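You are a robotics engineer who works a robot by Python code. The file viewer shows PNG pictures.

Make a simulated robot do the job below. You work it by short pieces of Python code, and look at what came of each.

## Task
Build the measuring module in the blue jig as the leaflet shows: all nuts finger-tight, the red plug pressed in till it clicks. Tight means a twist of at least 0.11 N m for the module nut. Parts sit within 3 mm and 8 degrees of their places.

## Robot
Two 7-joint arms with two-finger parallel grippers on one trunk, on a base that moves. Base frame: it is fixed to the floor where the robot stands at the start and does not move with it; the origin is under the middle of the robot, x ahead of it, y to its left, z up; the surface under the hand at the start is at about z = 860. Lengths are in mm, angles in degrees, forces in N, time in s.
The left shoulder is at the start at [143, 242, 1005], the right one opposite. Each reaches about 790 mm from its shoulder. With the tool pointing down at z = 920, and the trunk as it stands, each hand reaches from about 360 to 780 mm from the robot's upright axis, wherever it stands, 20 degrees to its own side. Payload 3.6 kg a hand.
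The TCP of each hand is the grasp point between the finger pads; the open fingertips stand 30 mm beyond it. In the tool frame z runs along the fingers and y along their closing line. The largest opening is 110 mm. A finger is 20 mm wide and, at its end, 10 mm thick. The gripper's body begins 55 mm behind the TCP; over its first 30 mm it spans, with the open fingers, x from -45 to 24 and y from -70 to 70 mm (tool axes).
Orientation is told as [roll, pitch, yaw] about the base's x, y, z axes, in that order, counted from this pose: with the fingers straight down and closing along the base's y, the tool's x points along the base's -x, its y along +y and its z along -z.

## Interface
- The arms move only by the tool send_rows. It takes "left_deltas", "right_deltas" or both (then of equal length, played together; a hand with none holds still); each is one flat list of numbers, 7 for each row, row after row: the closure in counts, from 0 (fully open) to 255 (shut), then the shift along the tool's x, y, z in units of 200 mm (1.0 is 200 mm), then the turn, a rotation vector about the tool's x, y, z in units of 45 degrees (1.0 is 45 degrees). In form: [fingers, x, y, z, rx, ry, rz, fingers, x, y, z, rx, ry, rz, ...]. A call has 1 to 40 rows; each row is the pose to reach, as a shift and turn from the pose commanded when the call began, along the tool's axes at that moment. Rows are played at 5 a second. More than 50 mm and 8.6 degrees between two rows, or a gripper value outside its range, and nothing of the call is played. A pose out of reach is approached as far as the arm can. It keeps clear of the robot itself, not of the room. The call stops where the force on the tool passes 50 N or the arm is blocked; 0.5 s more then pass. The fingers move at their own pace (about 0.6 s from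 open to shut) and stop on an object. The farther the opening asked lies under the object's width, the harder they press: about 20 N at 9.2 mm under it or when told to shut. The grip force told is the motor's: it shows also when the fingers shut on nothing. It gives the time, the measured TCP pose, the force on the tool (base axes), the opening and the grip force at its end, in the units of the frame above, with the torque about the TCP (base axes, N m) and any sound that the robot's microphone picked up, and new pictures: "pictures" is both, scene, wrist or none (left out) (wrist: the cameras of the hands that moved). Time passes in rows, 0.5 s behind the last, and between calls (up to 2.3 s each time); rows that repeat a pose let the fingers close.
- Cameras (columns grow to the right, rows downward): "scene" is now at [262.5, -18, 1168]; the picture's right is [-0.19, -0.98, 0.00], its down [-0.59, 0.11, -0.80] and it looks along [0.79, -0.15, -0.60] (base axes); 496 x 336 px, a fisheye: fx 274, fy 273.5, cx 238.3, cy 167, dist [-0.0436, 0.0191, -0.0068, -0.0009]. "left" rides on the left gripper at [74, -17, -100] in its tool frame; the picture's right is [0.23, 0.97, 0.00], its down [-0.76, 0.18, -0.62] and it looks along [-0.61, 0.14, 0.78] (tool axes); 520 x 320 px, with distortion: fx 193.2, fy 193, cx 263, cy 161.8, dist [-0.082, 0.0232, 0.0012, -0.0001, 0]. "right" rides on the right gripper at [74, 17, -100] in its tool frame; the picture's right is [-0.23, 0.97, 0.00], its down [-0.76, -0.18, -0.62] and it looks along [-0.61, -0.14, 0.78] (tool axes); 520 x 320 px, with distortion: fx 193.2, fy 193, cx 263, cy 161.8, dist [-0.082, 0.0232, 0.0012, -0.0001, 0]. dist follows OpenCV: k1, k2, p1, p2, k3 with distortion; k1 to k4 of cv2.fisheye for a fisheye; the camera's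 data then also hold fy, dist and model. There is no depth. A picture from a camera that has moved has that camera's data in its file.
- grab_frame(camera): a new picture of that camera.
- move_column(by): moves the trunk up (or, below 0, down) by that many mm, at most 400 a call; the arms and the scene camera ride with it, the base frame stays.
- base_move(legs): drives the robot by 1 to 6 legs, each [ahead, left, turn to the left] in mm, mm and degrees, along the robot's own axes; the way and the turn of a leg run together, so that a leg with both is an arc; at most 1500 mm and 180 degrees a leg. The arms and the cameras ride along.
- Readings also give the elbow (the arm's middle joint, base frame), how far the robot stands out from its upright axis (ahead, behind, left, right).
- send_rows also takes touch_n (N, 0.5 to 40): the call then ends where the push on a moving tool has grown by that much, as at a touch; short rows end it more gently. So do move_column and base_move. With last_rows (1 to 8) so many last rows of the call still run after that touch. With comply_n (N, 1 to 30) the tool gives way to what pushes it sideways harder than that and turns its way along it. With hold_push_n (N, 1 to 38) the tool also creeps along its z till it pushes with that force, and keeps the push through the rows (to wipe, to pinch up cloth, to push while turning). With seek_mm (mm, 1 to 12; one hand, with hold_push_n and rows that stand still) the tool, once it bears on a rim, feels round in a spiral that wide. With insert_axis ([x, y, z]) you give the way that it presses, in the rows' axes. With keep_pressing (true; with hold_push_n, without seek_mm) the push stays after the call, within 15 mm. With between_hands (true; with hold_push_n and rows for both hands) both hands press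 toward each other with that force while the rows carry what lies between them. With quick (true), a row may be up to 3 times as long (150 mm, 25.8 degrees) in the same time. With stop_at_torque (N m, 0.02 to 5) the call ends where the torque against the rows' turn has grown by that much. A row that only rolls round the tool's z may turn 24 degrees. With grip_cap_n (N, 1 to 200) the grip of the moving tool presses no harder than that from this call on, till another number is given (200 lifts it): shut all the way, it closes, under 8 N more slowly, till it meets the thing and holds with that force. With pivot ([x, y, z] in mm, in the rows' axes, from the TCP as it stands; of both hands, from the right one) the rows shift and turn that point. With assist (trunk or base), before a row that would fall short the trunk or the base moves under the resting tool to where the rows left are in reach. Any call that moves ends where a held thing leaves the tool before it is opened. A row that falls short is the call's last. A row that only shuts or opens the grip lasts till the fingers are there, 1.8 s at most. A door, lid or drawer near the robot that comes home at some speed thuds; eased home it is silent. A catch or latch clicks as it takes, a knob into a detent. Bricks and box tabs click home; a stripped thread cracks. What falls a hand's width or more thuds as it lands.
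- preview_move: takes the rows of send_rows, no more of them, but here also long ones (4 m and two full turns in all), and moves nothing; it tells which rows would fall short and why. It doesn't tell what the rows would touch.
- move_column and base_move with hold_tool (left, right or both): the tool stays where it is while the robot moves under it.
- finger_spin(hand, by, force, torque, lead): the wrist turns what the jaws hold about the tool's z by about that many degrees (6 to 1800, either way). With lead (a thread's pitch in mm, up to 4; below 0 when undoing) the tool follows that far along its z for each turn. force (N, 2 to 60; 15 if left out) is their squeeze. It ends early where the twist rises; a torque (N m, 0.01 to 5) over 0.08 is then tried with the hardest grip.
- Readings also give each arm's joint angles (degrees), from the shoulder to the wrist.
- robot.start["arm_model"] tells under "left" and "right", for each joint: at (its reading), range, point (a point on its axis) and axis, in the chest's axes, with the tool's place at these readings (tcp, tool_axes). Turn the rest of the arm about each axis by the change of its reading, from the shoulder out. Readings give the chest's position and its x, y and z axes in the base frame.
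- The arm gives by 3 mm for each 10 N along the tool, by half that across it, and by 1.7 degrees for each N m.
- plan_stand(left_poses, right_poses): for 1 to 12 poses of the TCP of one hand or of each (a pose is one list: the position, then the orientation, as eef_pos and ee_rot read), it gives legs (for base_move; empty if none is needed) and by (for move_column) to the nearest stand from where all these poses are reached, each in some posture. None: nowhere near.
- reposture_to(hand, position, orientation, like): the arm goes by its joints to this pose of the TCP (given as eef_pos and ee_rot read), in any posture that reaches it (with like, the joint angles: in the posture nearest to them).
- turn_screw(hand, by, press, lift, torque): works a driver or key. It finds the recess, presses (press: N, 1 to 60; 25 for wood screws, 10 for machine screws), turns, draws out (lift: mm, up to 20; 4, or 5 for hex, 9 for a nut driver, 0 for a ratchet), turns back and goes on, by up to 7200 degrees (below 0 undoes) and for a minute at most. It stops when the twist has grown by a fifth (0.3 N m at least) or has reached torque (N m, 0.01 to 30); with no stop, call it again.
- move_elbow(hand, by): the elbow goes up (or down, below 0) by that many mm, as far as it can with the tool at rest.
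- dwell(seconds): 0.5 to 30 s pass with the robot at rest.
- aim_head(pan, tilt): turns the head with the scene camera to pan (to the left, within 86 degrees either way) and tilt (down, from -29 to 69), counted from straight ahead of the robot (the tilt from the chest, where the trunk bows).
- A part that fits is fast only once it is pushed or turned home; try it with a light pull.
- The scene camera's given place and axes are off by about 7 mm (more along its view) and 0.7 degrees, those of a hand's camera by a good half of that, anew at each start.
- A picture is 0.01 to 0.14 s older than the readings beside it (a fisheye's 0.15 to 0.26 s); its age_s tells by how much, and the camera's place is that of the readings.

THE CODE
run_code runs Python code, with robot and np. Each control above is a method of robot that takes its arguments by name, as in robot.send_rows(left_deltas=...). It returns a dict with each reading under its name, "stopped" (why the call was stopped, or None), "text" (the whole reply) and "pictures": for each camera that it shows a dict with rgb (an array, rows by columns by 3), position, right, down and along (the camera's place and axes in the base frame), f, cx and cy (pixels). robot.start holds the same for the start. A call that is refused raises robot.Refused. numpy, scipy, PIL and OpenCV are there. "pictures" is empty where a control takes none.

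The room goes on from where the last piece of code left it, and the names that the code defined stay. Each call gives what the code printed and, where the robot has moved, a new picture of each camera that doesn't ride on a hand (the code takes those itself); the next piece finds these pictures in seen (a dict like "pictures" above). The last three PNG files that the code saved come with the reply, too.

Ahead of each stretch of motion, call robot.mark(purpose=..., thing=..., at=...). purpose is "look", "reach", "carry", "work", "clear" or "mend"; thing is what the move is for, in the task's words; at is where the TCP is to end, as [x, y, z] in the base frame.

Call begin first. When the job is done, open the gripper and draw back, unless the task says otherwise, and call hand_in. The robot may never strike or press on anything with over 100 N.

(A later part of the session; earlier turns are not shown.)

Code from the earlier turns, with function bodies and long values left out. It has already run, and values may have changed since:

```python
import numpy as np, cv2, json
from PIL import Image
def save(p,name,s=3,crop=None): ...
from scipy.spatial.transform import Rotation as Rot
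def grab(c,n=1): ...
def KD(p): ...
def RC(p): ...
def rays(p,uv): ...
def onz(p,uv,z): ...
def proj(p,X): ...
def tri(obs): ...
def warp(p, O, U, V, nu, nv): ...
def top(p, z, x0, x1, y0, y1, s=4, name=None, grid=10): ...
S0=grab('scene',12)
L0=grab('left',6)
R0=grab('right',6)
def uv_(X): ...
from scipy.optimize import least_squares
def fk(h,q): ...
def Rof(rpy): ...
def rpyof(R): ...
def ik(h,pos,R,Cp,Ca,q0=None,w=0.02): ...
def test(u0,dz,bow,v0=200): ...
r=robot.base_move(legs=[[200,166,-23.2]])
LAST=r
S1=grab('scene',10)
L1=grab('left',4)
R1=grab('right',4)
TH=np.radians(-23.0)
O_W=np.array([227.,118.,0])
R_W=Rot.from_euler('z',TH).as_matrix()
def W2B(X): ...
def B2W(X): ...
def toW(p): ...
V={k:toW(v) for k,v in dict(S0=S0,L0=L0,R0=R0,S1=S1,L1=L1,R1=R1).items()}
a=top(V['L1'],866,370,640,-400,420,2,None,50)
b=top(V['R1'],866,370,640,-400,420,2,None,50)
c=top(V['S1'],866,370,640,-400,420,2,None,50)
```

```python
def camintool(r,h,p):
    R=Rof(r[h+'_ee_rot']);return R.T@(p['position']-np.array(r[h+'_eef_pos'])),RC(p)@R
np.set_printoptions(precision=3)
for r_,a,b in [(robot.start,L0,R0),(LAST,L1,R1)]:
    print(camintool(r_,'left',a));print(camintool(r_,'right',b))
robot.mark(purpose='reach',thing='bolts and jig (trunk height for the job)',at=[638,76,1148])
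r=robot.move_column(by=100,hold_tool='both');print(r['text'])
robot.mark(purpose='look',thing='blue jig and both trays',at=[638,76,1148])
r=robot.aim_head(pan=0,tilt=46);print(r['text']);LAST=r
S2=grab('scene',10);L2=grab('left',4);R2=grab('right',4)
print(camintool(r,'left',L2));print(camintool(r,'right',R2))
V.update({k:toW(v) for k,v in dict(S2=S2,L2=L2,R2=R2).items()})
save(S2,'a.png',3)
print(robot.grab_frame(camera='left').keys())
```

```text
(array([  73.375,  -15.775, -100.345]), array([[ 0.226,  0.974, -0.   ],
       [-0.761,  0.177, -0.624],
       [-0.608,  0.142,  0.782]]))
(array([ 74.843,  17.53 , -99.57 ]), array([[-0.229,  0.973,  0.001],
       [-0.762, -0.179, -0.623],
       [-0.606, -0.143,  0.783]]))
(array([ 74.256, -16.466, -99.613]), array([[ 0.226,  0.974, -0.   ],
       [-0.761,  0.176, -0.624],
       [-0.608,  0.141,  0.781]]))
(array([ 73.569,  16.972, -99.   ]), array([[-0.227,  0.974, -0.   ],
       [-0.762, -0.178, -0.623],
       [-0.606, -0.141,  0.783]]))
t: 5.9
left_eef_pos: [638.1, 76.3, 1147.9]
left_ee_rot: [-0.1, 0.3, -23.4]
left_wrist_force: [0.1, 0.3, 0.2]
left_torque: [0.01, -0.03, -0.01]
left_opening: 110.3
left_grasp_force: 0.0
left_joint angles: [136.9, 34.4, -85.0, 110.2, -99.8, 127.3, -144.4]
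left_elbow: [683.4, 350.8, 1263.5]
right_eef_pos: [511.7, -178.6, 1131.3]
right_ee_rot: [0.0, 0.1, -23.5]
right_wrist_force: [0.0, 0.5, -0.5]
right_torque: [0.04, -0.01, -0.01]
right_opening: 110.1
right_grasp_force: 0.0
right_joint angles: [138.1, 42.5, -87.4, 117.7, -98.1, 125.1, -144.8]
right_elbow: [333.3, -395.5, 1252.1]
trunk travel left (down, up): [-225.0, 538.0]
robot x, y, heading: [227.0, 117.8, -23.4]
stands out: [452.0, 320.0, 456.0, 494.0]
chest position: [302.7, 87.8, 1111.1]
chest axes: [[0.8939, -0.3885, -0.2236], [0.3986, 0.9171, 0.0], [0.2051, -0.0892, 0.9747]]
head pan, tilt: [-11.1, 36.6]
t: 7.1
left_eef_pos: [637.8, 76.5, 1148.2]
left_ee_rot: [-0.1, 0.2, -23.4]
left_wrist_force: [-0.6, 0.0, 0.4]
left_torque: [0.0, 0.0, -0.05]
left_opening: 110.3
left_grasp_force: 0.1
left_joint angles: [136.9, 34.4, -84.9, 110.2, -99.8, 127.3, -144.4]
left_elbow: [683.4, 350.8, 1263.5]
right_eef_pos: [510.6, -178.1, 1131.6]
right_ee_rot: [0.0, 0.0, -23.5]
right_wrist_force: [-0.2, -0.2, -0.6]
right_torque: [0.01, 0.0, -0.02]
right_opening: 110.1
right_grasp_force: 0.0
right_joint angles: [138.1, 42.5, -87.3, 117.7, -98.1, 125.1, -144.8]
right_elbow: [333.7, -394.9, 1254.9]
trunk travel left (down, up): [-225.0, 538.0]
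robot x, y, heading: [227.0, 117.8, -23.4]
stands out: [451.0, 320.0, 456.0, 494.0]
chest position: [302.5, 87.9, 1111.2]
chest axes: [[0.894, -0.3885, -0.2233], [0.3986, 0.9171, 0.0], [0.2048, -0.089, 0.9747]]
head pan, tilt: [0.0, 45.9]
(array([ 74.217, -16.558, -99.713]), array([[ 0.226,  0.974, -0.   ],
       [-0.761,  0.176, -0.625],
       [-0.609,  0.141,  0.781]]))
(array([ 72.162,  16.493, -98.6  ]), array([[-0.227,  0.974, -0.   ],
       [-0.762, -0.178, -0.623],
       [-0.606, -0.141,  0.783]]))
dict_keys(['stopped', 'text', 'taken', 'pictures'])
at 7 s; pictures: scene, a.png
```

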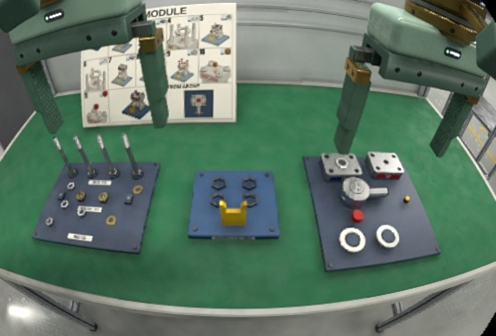

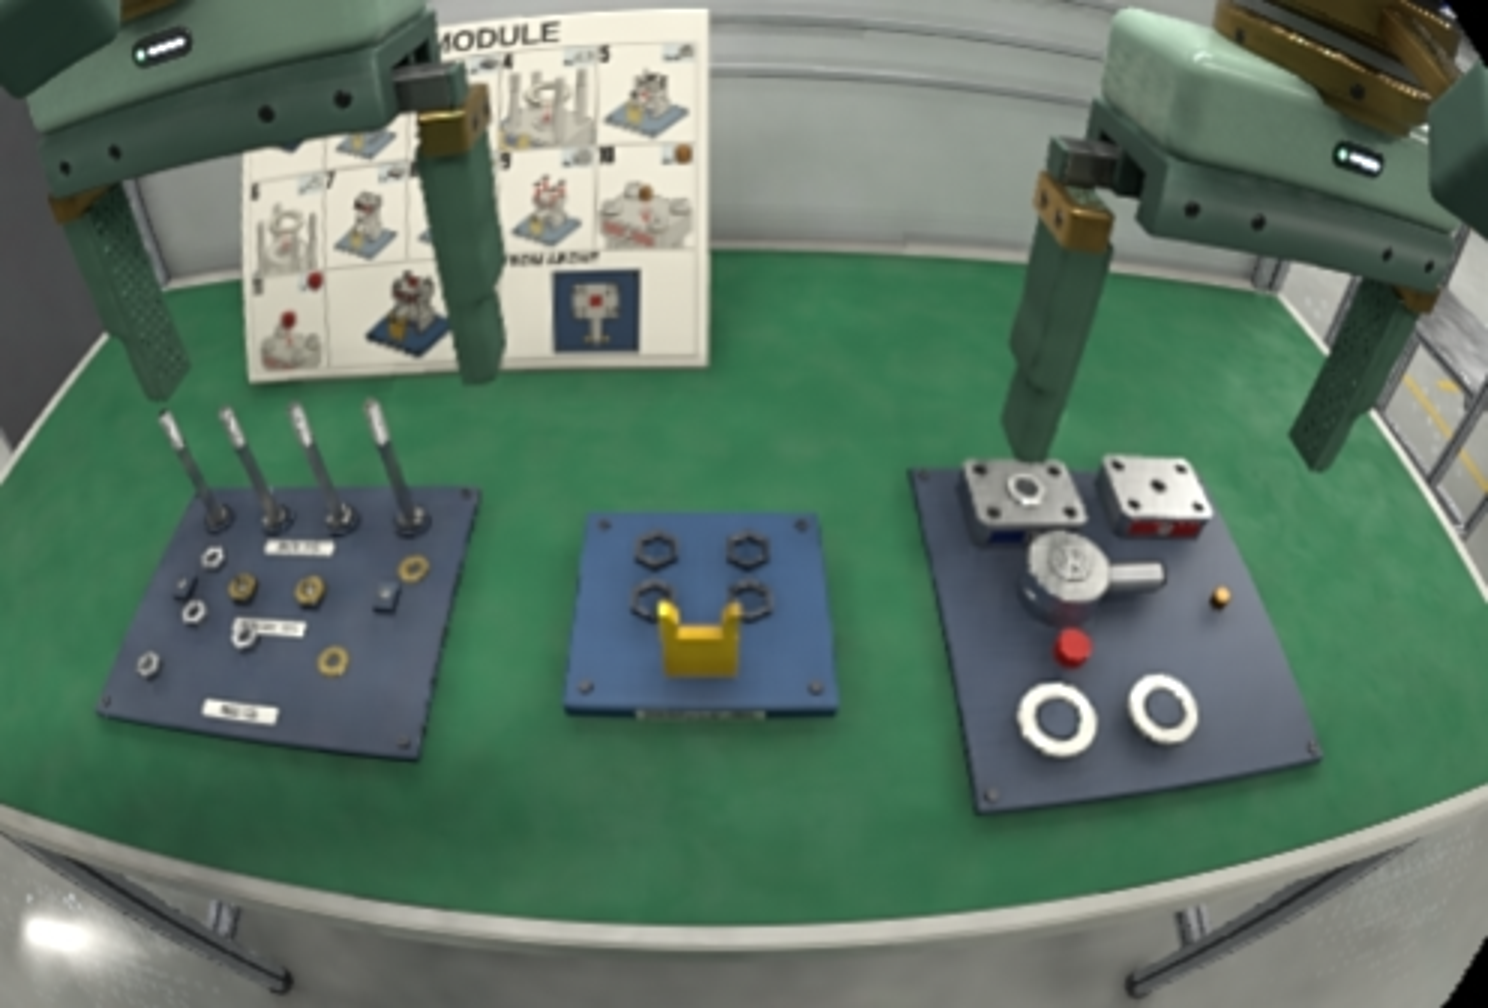

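```python
np.set_printoptions(precision=2)
def _camnom(sg):
    az=np.radians(13.06);el=np.radians(38.62)
    al=np.array([-np.sin(el)*np.cos(az),sg*np.sin(el)*np.sin(az),np.cos(el)]);ri=np.array([sg*np.sin(az),np.cos(az),0])
    return np.array([74,-sg*17.1,-100.]),np.array([ri,np.cross(al,ri),al])
CN={'left':_camnom(1),'right':_camnom(-1)}
def toolof(p,h):
    c,M=CN[h];R=RC(p).T@M;return np.array(p['position'])-R@c,R
def now(h):
    p=toW(robot.grab_frame(camera=h)['pictures'][h]);return toolof(p,h)
def rd(r,h): return B2W(r[h+'_eef_pos']),R_W.T@Rof(r[h+'_ee_rot'])
def cnt(w): return float(np.clip(255*(1-w/110.),0,255))
GR={'left':0.,'right':0.}
def plan(h,wps,v=40,w=7.5,start=None,r=25,vend=0.35,hold=0):
    """wps: (pos, rpy or R or None, opening mm or None[, speed mm/row]); rounded corners, eased ends"""
    p0,R0_=start if start is not None else now(h)
    Ps=[p0];Rs=[R0_];Gs=[GR[h]];Vs=[]
    for wp in wps:
        Ps.append(np.array(wp[0],float));o=wp[1]
        Rs.append(Rs[-1] if o is None else (o if np.shape(o)==(3,3) else Rof(o)))
        Gs.append(Gs[-1] if wp[2] is None else cnt(wp[2]));Vs.append(wp[3] if len(wp)>3 else v)
    n=len(wps);Ls=[np.linalg.norm(Ps[i+1]-Ps[i]) for i in range(n)]
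    RV=[Rot.from_matrix(Rs[i].T@Rs[i+1]).as_rotvec() for i in range(n)]
    def lin(s):
        i=min(int(s),n-1);t=s-i;return Ps[i]+t*(Ps[i+1]-Ps[i]),Rs[i]@Rot.from_rotvec(t*RV[i]).as_matrix(),Gs[i]+t*(Gs[i+1]-Gs[i])
    def at(s):
        p,R,g=lin(s);k=int(round(s))
        if 0<k<n and Ls[k-1]>1e-6 and Ls[k]>1e-6:
            rr=min(r,Ls[k-1]*.45,Ls[k]*.45);a=k-rr/Ls[k-1];b=k+rr/Ls[k]
            if a<s<b:
                t=.5*(s-a)/(k-a) if s<k else .5+.5*(s-k)/(b-k)
                p=(1-t)**2*lin(a)[0]+2*t*(1-t)*Ps[k]+t*t*lin(b)[0]
        return p,R,g
    ss=np.linspace(0,n,200*n+1);Q=[at(s) for s in ss]
    dt=np.array([max(np.linalg.norm(Q[i+1][0]-Q[i][0])/Vs[min(i//200,n-1)],np.degrees(np.linalg.norm(RV[min(i//200,n-1)]))/200/w,1e-6) for i in range(len(ss)-1)])
    T=np.r_[0,np.cumsum(dt)]
    for N in range(1,200):
        wt=np.ones(N)
        if N>=3: wt[0]=.55;wt[-1]=vend;wt[-2]=min(1,vend*2.1)
        elif N==2: wt[-1]=.6
        if wt.sum()>=T[-1]-1e-6: break
    tt=np.cumsum(wt)/wt.sum()*T[-1];out=[at(float(np.interp(t,T,ss))) for t in tt];out+= [out[-1]]*hold
    rows=[]
    for p,R,g in out: rows.append([g,*(R0_.T@(p-p0)/200),*(Rot.from_matrix(R0_.T@R).as_rotvec()/np.radians(45))])
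    return np.array(rows),out
def flat(a): return [float(x) for x in np.asarray(a).ravel()]
def show(r,h):
    p,R=rd(r,h);ex=[l for l in r['text'].split('\n') if not l.startswith(('left_','right_','t:','trunk','robot x','stands','chest','head'))]
    print(f"[{h}] t={r['t']} pos",p,'rpy',rpyof(R),'F',np.array(r[h+'_wrist_force'])@R_W,'T',np.array(r[h+'_torque'])@R_W,'open',r[h+'_opening'],'grip',r[h+'_grasp_force'],'q',r[h+'_joint angles'],'stop',r['stopped'],ex)
def prev(h,wps,**k):
    rows,_=plan(h,wps,**k);r=robot.preview_move(**{h+'_deltas':flat(rows)});print(len(rows),'rows',r['text'])
LOG=[]
def go(h,wps,kw={},**k):
    global LAST
    rows,out=plan(h,wps,**k);assert len(rows)<=40,len(rows)
    r=robot.send_rows(**{h+'_deltas':flat(rows)},**kw);GR[h]=float(rows[-1][0]);LAST=r;show(r,h)
    p,R=now(h);print('   cam-derived',p,rpyof(R),'target',out[-1][0],'rows',len(rows));LOG.append((h,out[-1][:2],rd(r,h),(p,R)))
    return r
def mark(pu,th,at): robot.mark(purpose=pu,thing=th,at=[round(float(x),1) for x in W2B(at)])
def shot(c,name,n=5):
    V[name]=toW(grab(c,n));V[name]['cam']=c;return V[name]
for k in V: V[k]['cam']={'S':'scene','L':'left','R':'right'}[k[0]]
for h in ('left','right'): p,R=now(h);print(p,rpyof(R),rd(LAST,h)[0])
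prev('left',[((755,250,1080),(0,-43,0),26)])
```

```text
[ 394.21  122.85 1147.96] [-0.09  0.17 -0.42] [ 394.36  122.31 1148.2 ]
[ 378.37 -162.36 1130.04] [ 0.05  0.11 -0.57] [ 376.75 -161.75 1131.6 ]
12 rows every row is in reach
at 7 s; pictures: scene
```

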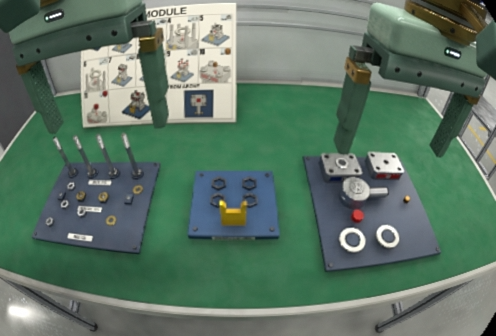

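```python
mark('look','leaflet',(755,250,1080))
go('left',[((755,250,1080),(0,-43,0),26)])
p=shot('left','L3',8)
Image.fromarray(p['rgb'][::-1,::-1]).resize((1560,960),Image.BICUBIC).save('a.png')
sl=np.array([0.449,0,0.893])
im=warp(p,np.array([739,450,861])+sl*305,[0,-.25,0],-sl*.25,1880,1240);Image.fromarray(im).save('b.png')
S3=shot('scene','S3',6)
```

```text
[left] t=10.7 pos [ 755.47  251.04 1082.2 ] rpy [  0.2 -43.3   0. ] F [ 0.51 -0.44 -0.8 ] T [ 0.01  0.01 -0.01] open 26.1 grip 0.0 q [116.8, 32.6, -93.1, 65.9, -127.6, 74.8, -162.5] stop None ["left joints allow a turn about the tool's z of: [10.0, -350.0]"]
   cam-derived [ 754.79  248.61 1082.92] [  0.06 -43.18   0.1 ] target [ 755.  250. 1080.] rows 12
at 11 s; pictures: scene, a.png, b.png
```

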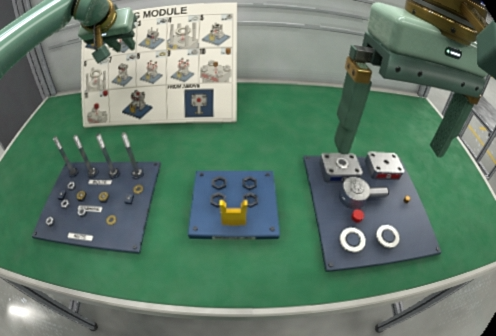

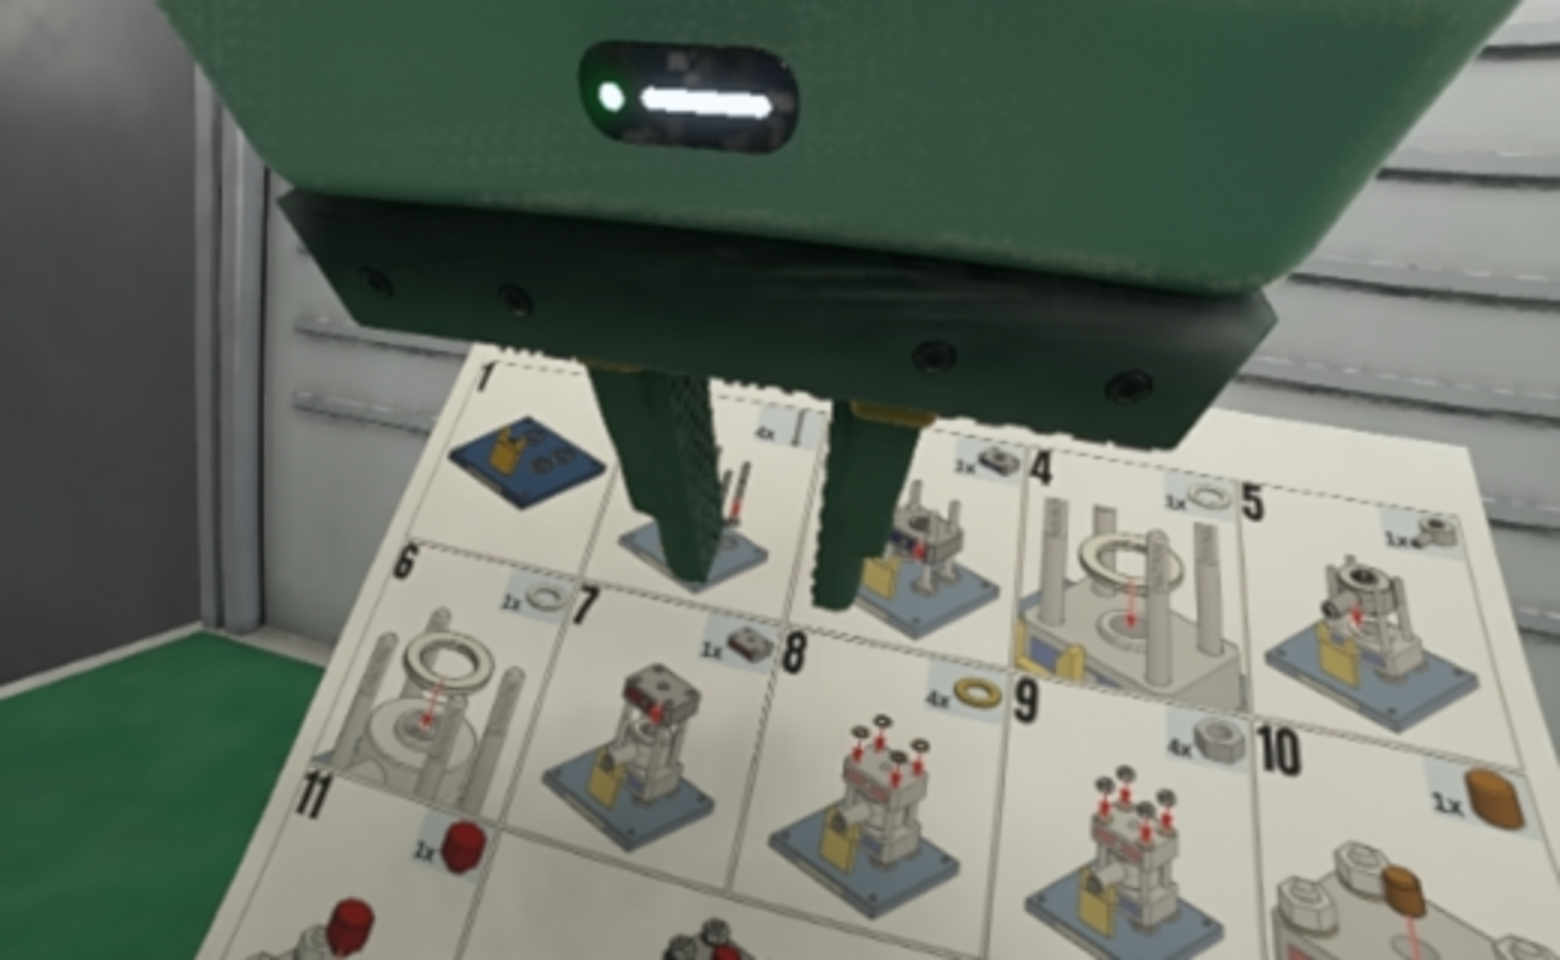

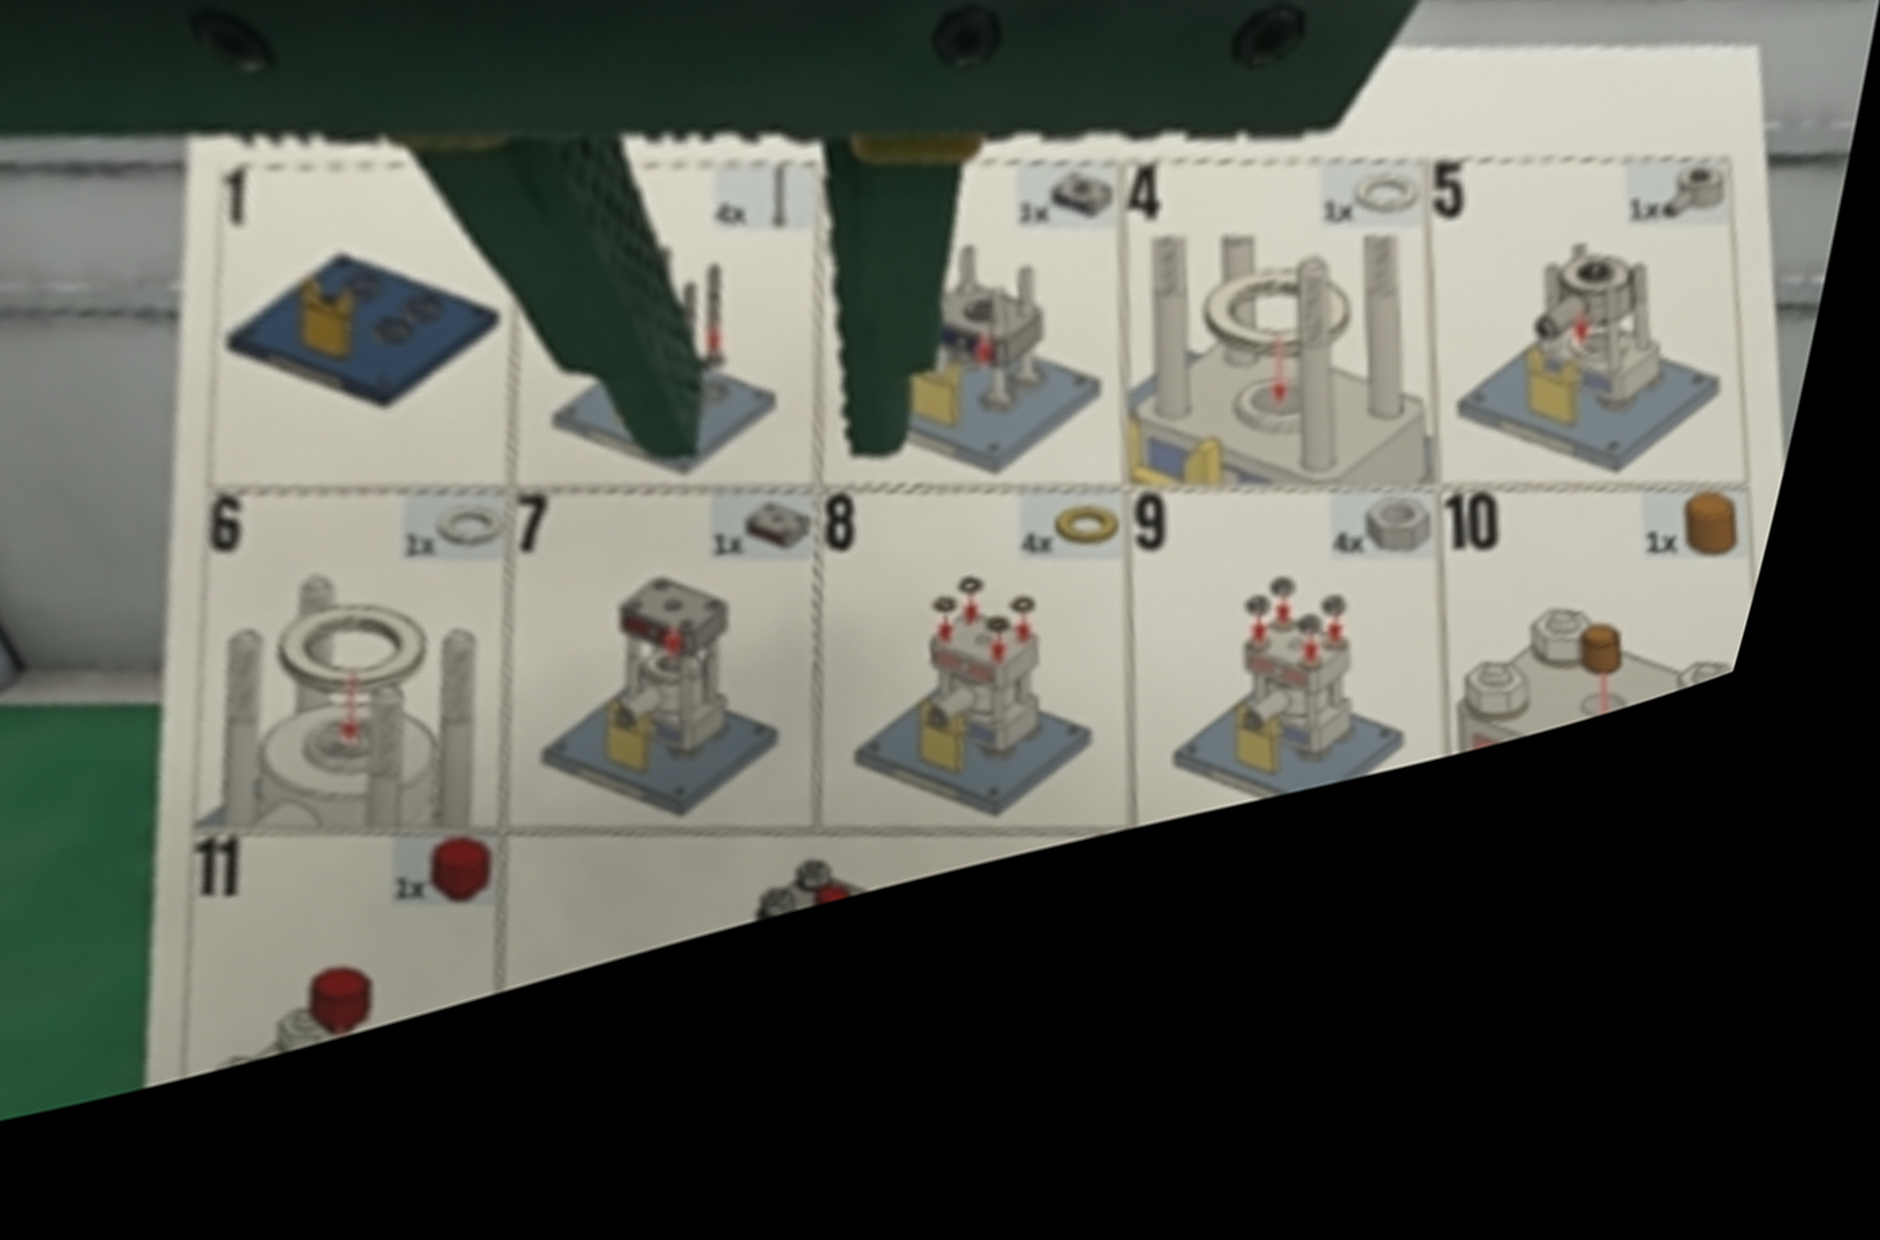

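```python
print(now('left')[0],now('right')[0])
M3={
'S0':dict(jFL=(536,521),jFR=(747,551),jBL=(601,417),jBR=(780,439),lFL=(139,495),lFR=(367,543),lBR=(495,390),rFL=(901,675),rFR=(1299,713),rBL=(914,424),ring1=(990,618),ring2=(1116,634),wf1=(335,485),wf2=(431,433),ABL=(964,415),ABR=(1041,426),AFL=(967,445),AFR=(1048,456),BBL=(1112,433),BBR=(1181,445),BFL=(1121,462),BFR=(1193,476),BC=(1152,453)),
'S1':dict(jFL=(422,857),jFR=(724,823),jBL=(431,651),jBR=(676,622),lFR=(209,942),lBR=(271,630),rFL=(984,920),rFR=(1346,768),rBL=(818,544),ring1=(1046,808),ring2=(1171,767),wf1=(125,843),wf2=(212,723),ABL=(887,526),ABR=(976,513),AFL=(914,571),AFR=(1005,556),BBL=(1049,496),BBR=(1121,489),BFL=(1078,535),BFR=(1151,526),BC=(1100,511)),
'S2':dict(jFL=(585,687),jFR=(816,687),jBL=(604,525),jBR=(801,525),lFL=(107,702),lFR=(404,744),lBR=(467,494),rFL=(992,794),rFR=(1312,748),rBL=(923,477),ring1=(1057,718),ring2=(1163,708),wf1=(333,661),wf2=(413,569),ABL=(980,470),ABR=(1053,470),AFL=(993,512),AFR=(1069,511),BBL=(1118,469),BBR=(1181,469),BFL=(1134,505),BFR=(1199,503),BC=(1158,486)),
'L1':dict(jFL=(685,239),jFR=(485,197),jBL=(666,399),lFL=(1173,296),lFR=(856,211),lBR=(787,454),rFL=(309,28),rBL=(390,402),ring1=(230,88),wf1=(917,305),wf2=(836,387),AFL=(307,340),AFR=(223,326),ABL=(321,388),ABR=(243,376),BFL=(146,320),BFR=(46,299),BBL=(166,371),BBR=(79,352),BC=(110,335)),
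'R1':dict(jFL=(1163,217),jFR=(957,259),jBL=(1138,387),jBR=(965,417),lFR=(1352,105),lBR=(1259,397),rFL=(788,173),rFR=(436,268),rBL=(854,488),ring1=(731,257),ring2=(622,284),wf1=(1430,177),wf2=(1322,307),AFL=(801,456),AFR=(727,469),ABL=(812,496),ABR=(743,509),BFL=(663,490),BFR=(595,499),BBL=(678,526),BBR=(613,535),BC=(638,513)),
'L0':dict(rFL=(345,269),rBL=(292,491),jFL=(588,484),lFR=(714,505),ring1=(254,283),ring2=(127,216),AFL=(241,445),AFR=(157,414),ABL=(237,473),ABR=(158,444),BFL=(70,380),BBL=(73,411),BC=(19,377)),
'R0':dict(rFL=(815,380),rFR=(483,327),ring1=(745,421),ring2=(646,406),jFR=(908,477),lFL=(1395,516),AFL=(735,573),AFR=(671,573),BFL=(605,561),BBL=(607,590),BC=(574,571))}
OBS={v:{k:(np.array(uv)+.5)/3-.5 for k,uv in d.items()} for v,d in M3.items()}
CAL={c:np.zeros(6) for c in ('scene','left','right')};VC={};LM={}
def applyc(p,c,e=None):
    q=dict(p);R=RC(p);pos=np.array(p['position'])+R.T@c[:3];R=(R.T@Rot.from_rotvec(np.radians(c[3:6])).as_matrix()).T
    if e is not None: pos=pos+e[:3];R=R@Rot.from_rotvec(np.radians(e[3:])).as_matrix().T
    q['position']=pos;q['right'],q['down'],q['along']=R;return q
def C(v,own=True):
    p=V[v];return applyc(p,CAL[p['cam']],VC.get(v) if own else None)
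EXTRA=[]
def ba(verbose=True,sp=0.7,sr=0.08):
    global CAL
    vs=list(OBS);names=sorted({k for d in OBS.values() for k in d})
    names=[k for k in names if sum(k in OBS[v] for v in vs)>=2]
    for k in names:
        if k not in LM: LM[k]=tri([(C(v),OBS[v][k]) for v in vs if k in OBS[v]])[0]
    cams=list(CAL);x0=np.r_[np.concatenate([CAL[c] for c in cams]),np.concatenate([VC.get(v,np.zeros(6)) for v in vs]),np.concatenate([LM[k] for k in names])]
    ix={k:i for i,k in enumerate(names)};o1=18;o2=18+6*len(vs)
    D={v:([ix[k] for k in OBS[v] if k in ix],np.array([OBS[v][k] for k in OBS[v] if k in ix])) for v in vs}
    def f(x,det=False):
        X=x[o2:].reshape(-1,3);out=[];dd={}
        for j,v in enumerate(vs):
            ci=cams.index(V[v]['cam']);e=x[o1+6*j:o1+6*j+6];q=applyc(V[v],x[6*ci:6*ci+6],e)
            res=proj(q,X[D[v][0]])-D[v][1];dd[v]=res;res=res/0.25
            nr=np.linalg.norm(res,axis=1,keepdims=True);out.append((res/np.sqrt(np.sqrt(1+(nr/2)**2))).ravel())
            out.append(e/np.array([sp]*3+[sr]*3))
        for ci,c in enumerate(cams): out.append(x[6*ci:6*ci+6]/(np.array([5,5,8,.5,.5,.5]) if c=='scene' else np.array([3,3,4,.35,.35,.35])))
        Ld={k:X[ix[k]] for k in names};cd={c:x[6*i:6*i+6] for i,c in enumerate(cams)}
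        for g in EXTRA: out.append(np.ravel(g(Ld,cd)))
        return dd if det else np.concatenate(out)
    s=least_squares(f,x0,method='lm' if len(f(x0))>=len(x0) else 'trf',max_nfev=len(x0)*8);x=s.x
    cov=np.linalg.inv(s.jac.T@s.jac);sd=np.sqrt(np.diag(cov))
    for i,c in enumerate(cams): CAL[c]=x[6*i:6*i+6];print(c,CAL[c],'+-',sd[6*i:6*i+6])
    for j,v in enumerate(vs): VC[v]=x[o1+6*j:o1+6*j+6]
    for k in names: LM[k]=x[o2+3*ix[k]:o2+3*ix[k]+3]
    dd=f(x,True)
    if verbose:
        for v in vs:
            n=np.linalg.norm(dd[v],axis=1);print(v,len(n),'rms %.2f'%np.sqrt((n**2).mean()),'worst',names[D[v][0][n.argmax()]],'%.2f'%n.max(),VC[v])
        print('; '.join(k+str(LM[k].round(1)) for k in names))
ba()
```

```text
[ 754.79  248.61 1082.92] [ 378.46 -162.33 1130.04]
scene [ 6.75  1.11  3.11 -0.11  0.21 -0.13] +- [1.93 2.07 2.15 0.16 0.19 0.18]
left [-1.67 -0.8  -1.44 -0.32 -0.04  0.23] +- [2.34 2.01 2.31 0.2  0.18 0.18]
right [ 4.08 -0.15 -4.85 -0.28  0.19 -0.22] +- [1.64 1.86 2.18 0.17 0.18 0.18]
S0 23 rms 0.26 worst wf2 0.77 [-0.36 -0.32 -0.21 -0.01  0.04  0.03]
S1 22 rms 0.30 worst rFL 0.95 [-0.07  0.13 -0.05 -0.03  0.03  0.01]
S2 23 rms 0.45 worst BFR 1.24 [ 0.54 -0.01  0.14  0.02 -0.07 -0.04]
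L1 20 rms 0.29 worst BBL 0.80 [ 0.15 -0.3   0.19 -0.04 -0.    0.01]
R1 22 rms 0.30 worst rFR 0.62 [-0.4   0.39 -0.06 -0.    0.01  0.03]
L0 13 rms 0.68 worst BBL 1.35 [-0.25  0.11 -0.18  0.05  0.01 -0.02]
R0 11 rms 0.89 worst AFR 2.77 [ 0.39  0.01  0.17  0.01 -0.02 -0.02]
ABL[ 585.7 -189.1  887.8]; ABR[ 586.5 -245.5  887.7]; AFL[ 547.1 -189.   887.7]; AFR[ 546.9 -244.8  888.4]; BBL[ 592.4 -301.3  887.2]; BBR[ 590.6 -358.3  886.9]; BC[ 571.2 -328.   888. ]; BFL[ 555.4 -300.7  885.9]; BFR[ 551.5 -356.4  886.9]; jBL[553.7  60.8 870.8]; jBR[553.5 -65.2 870. ]; jFL[434.3  62.2 869.7]; jFR[433.8 -64.2 869.2]; lBR[588.8 161.3 863.9]; lFL[397.2 393.2 865.4]; lFR[396.1 163.4 864.1]; rBL[ 606.2 -156.9  863.3]; rFL[ 364.2 -154.9  862.7]; rFR[ 361.1 -387.9  863.7]; ring1[ 400.8 -199.1  874.3]; ring2[ 400.4 -271.7  873.4]; wf1[445.5 221.2 865.9]; wf2[519.6 183.7 866.1]
at 11 s; pictures: none, as the robot has not moved
```

```python
def toolcam(h,c=None):
    pos,M=CN[h];p=dict(V['L1']);p['position']=pos;p['right'],p['down'],p['along']=M
    return applyc(p,CAL[h] if c is None else c)
def zoom(p,cx,cy,hw,hh,s,pts=None,lines=None,gam=1.0,grid=5):
    x0=int(round(cx-hw));y0=int(round(cy-hh))
    u,v=np.meshgrid((np.arange(2*hw*s)+.5)/s-.5+x0,(np.arange(2*hh*s)+.5)/s-.5+y0)
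    im=cv2.remap(p['f32'],u.astype(np.float32),v.astype(np.float32),cv2.INTER_CUBIC)
    im=(255*(np.clip(im,0,255)/255)**gam).astype(np.uint8).copy()
    T=lambda q:tuple(int(round(a)) for a in ((np.array(q)-[x0,y0]+.5)*s-.5))
    if grid:
        for x in range(-(-x0//grid)*grid,x0+2*hw,grid):
            c=T((x,0))[0];cv2.line(im,(c,0),(c,7),(255,255,0),1)
            if x%(2*grid)==0: cv2.putText(im,str(x),(c-12,19),0,.4,(255,255,0),1)
        for y in range(-(-y0//grid)*grid,y0+2*hh,grid):
            c=T((0,y))[1];cv2.line(im,(0,c),(7,c),(255,255,0),1)
            if y%(2*grid)==0: cv2.putText(im,str(y),(9,c+4),0,.4,(255,255,0),1)
    for L in (lines or []):
        for a,b in zip(L[:-1],L[1:]): cv2.line(im,T(a),T(b),(255,0,255),1,cv2.LINE_AA)
    for q in (pts if pts is not None else []): cv2.circle(im,T(q),2,(255,0,0),-1)
    return im
def fing(h,w,c=None):
    q=toolcam(h,c);L=[]
    for sg in (-1,1):
        y=sg*w/2;L.append(proj(q,[[10,y,0],[10,y,30],[-10,y,30],[-10,y,0]]));L.append(proj(q,[[10,y,30],[10,y+sg*10,30],[10,y+sg*10,10]]))
    return L
ims=[]
for v,h,w in [('L0','left',110.3),('L3','left',26.1),('R0','right',110.1)]:
    L=fing(h,w);ims.append(np.hstack([zoom(V[v],*(L[i][1]+[0,12]),32,22,12,lines=L,gam=.7) for i in (0,2)]))
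Image.fromarray(np.vstack(ims)).save('a.png')
```

```text
at 11 s; pictures: a.png
```

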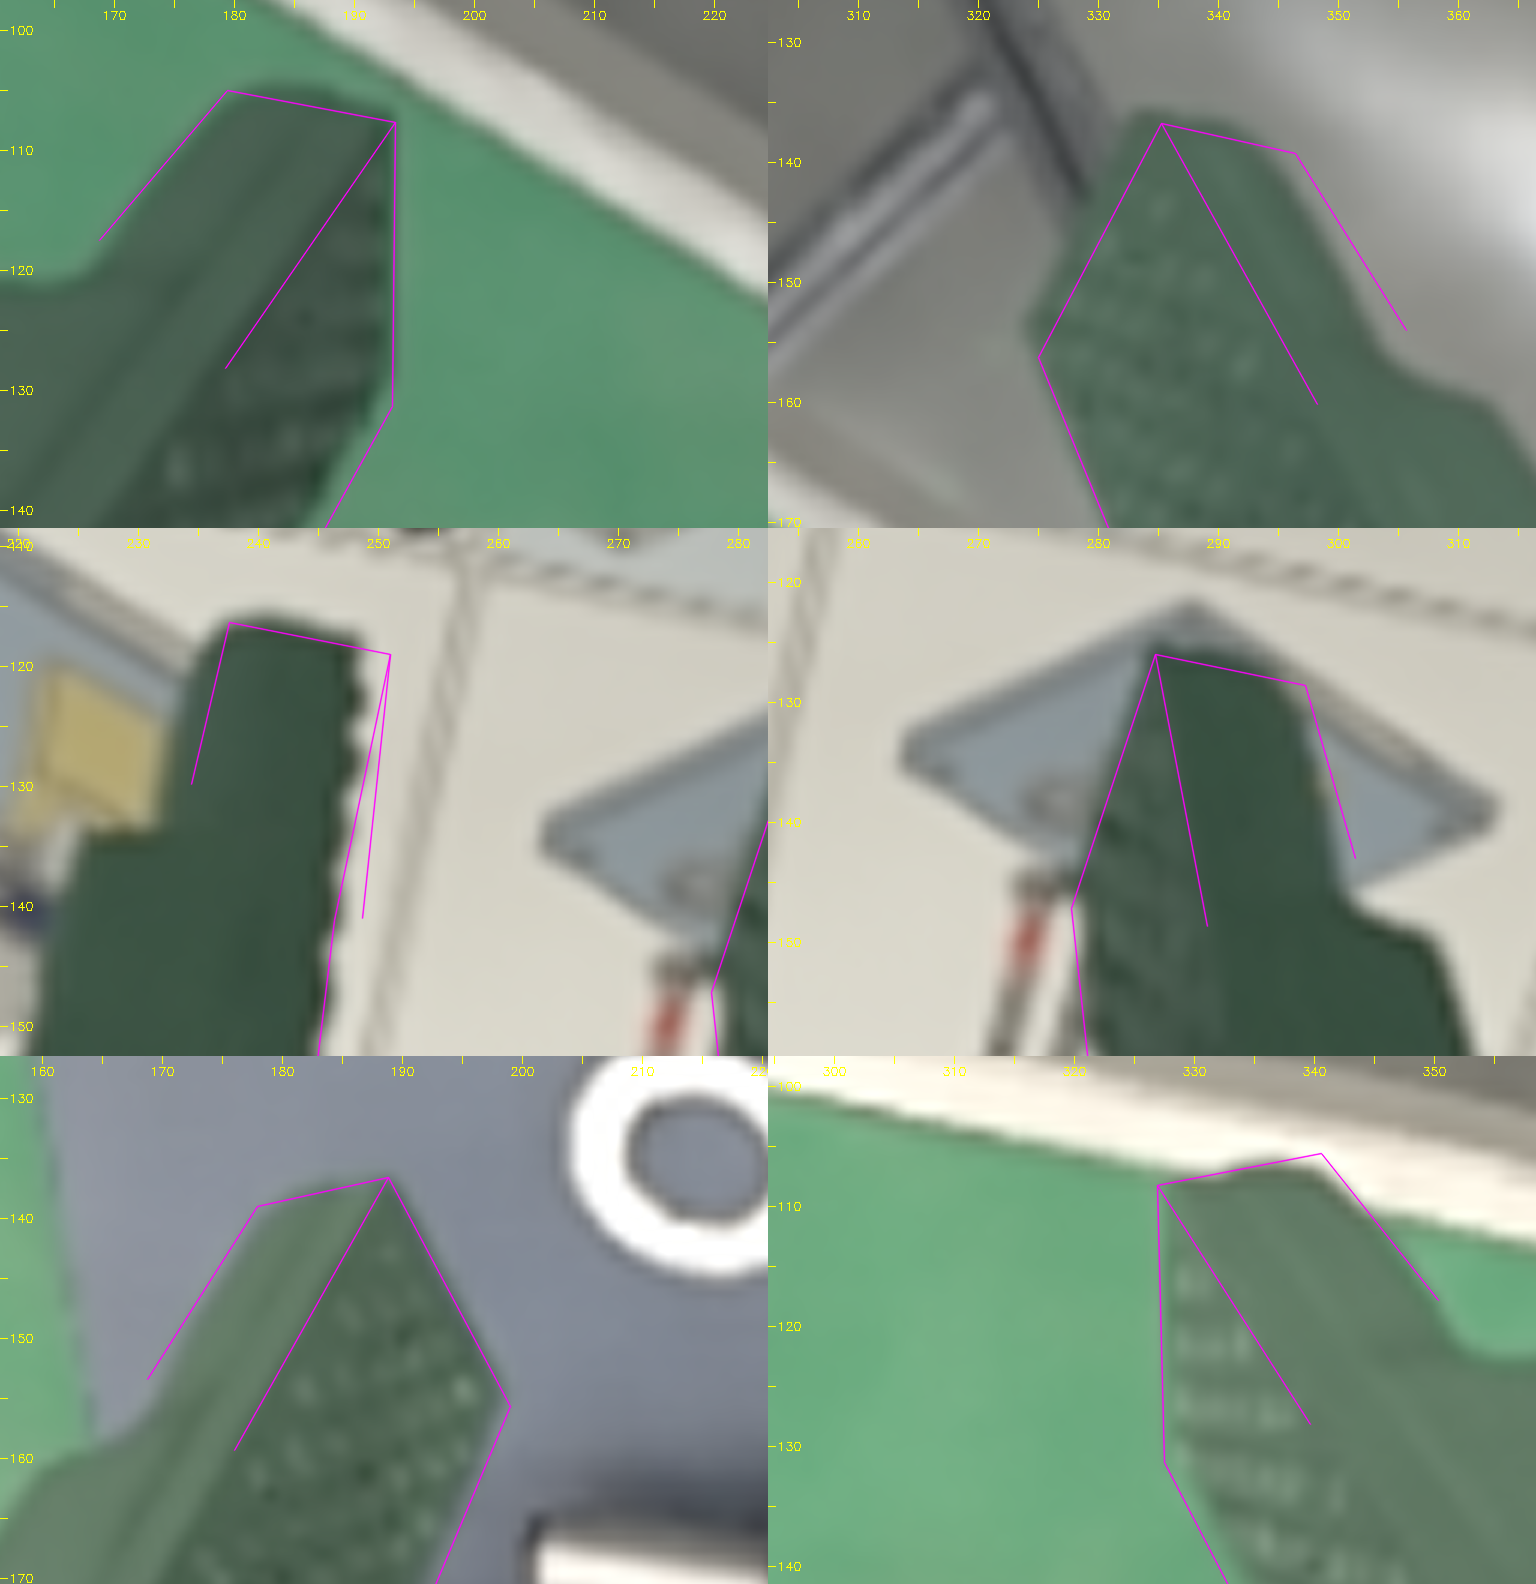

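```python
FOBS={'left':[(110.3,-1,1,193.2,107.0),(110.3,-1,-1,193.0,128.8),(110.3,1,1,332.8,135.7),(110.3,1,-1,323.7,154.0),(27.0,-1,1,248.6,117.6),(27.0,1,1,284.6,125.2),(27.0,1,-1,278.5,144.5)],
'right':[(110.1,-1,1,188.6,136.4),(110.1,-1,-1,199.0,155.0),(110.1,1,1,327.6,108.2),(110.1,1,-1,327.8,129.8)]}
def fres(Ld,cd):
    o=[]
    for h,L in FOBS.items():
        A=np.array(L);o.append(((proj(toolcam(h,cd[h]),np.c_[9.3*A[:,2],A[:,0]*A[:,1]/2,np.full(len(A),30)])-A[:,3:])/0.5).ravel())
    return np.concatenate(o)
EXTRA[:]=[fres]
for k in ('AFR','AFL','BBL','BFL','BC'): OBS['R0'].pop(k)
ba()
X,e=tri([(C(k),(np.array(uv)+.5)/3-.5) for k,uv in [('S1',(136,517)),('L1',(846,522)),('R1',(1449,436)),('S0',(422,279)),('S2',(372,403))]]);print(X,e)
mark('reach','bolt',(X[0],X[1],968))
go('left',[((X[0],X[1],1018),(0,0,30),26)])
p=shot('left','L4',8);save(p,'a.png',3)
top(C('L4'),868,380,600,150,400,6,'b.png',10)
S4=shot('scene','S4',6)
```

```text
scene [ 6.81  0.18  2.9  -0.16  0.06 -0.05] +- [0.91 1.03 0.74 0.16 0.14 0.13]
left [-1.48  0.88 -2.57 -0.3   0.14  0.3 ] +- [0.42 0.5  0.49 0.18 0.14 0.11]
right [ 3.5   0.29 -4.44 -0.31  0.35 -0.17] +- [0.49 0.5  0.51 0.16 0.15 0.12]
S0 23 rms 0.26 worst wf2 0.80 [-0.32 -0.46 -0.26 -0.01  0.04  0.02]
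S1 22 rms 0.30 worst rFL 0.97 [ 0.05  0.28 -0.21 -0.02  0.04  0.01]
S2 23 rms 0.45 worst BFR 1.23 [ 0.51 -0.04  0.37  0.02 -0.07 -0.03]
L1 20 rms 0.29 worst BBL 0.73 [ 0.33 -0.31 -0.16 -0.03 -0.   -0.  ]
R1 22 rms 0.28 worst rFR 0.51 [-0.53  0.64  0.06  0.03  0.02  0.04]
L0 13 rms 0.70 worst BBL 1.35 [-0.14 -0.07 -0.31  0.04  0.01 -0.02]
R0 6 rms 0.30 worst rFR 0.42 [ 0.11 -0.04  0.51 -0.   -0.04 -0.01]
ABL[ 587.1 -188.2  887.2]; ABR[ 587.8 -244.7  887. ]; AFL[ 548.4 -188.2  886.9]; AFR[ 548.2 -244.2  887.4]; BBL[ 594.4 -301.2  885.8]; BBR[ 592.  -357.7  885.9]; BC[ 572.2 -327.1  887.4]; BFL[ 556.2 -299.7  885.5]; BFR[ 552.8 -355.9  885.9]; jBL[554.9  62.3 870.7]; jBR[554.7 -64.  869.6]; jFL[435.1  63.6 869.6]; jFR[434.6 -63.2 869. ]; lBR[590.1 163.4 863.8]; lFL[397.8 396.  866. ]; lFR[396.7 165.2 864.2]; rBL[ 607.7 -155.8  862.6]; rFL[ 364.9 -154.1  862.4]; rFR[ 362.2 -387.7  862.6]; ring1[ 401.7 -198.4  873.9]; ring2[ 401.3 -271.1  872.8]; wf1[446.3 223.3 866.1]; wf2[520.6 185.6 866.2]
[561.17 195.79 970.39] [0.4, 0.5, 1.2, 1.4, 0.8]
[left] t=12.9 pos [ 561.33  197.31 1018.  ] rpy [-0.1  0.  30. ] F [ 1.27 -0.44  0.3 ] T [0.02 0.01 0.02] open 26.1 grip 0.0 q [120.6, 36.8, -97.1, 88.5, -114.2, 114.9, -136.4] stop None ["left joints allow a turn about the tool's z of: [40.0, -330.0]"]
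   cam-derived [ 561.54  196.94 1018.06] [-0.19  0.06 30.09] target [ 561.17  195.79 1018.  ] rows 9
at 13 s; pictures: scene, a.png, b.png
```

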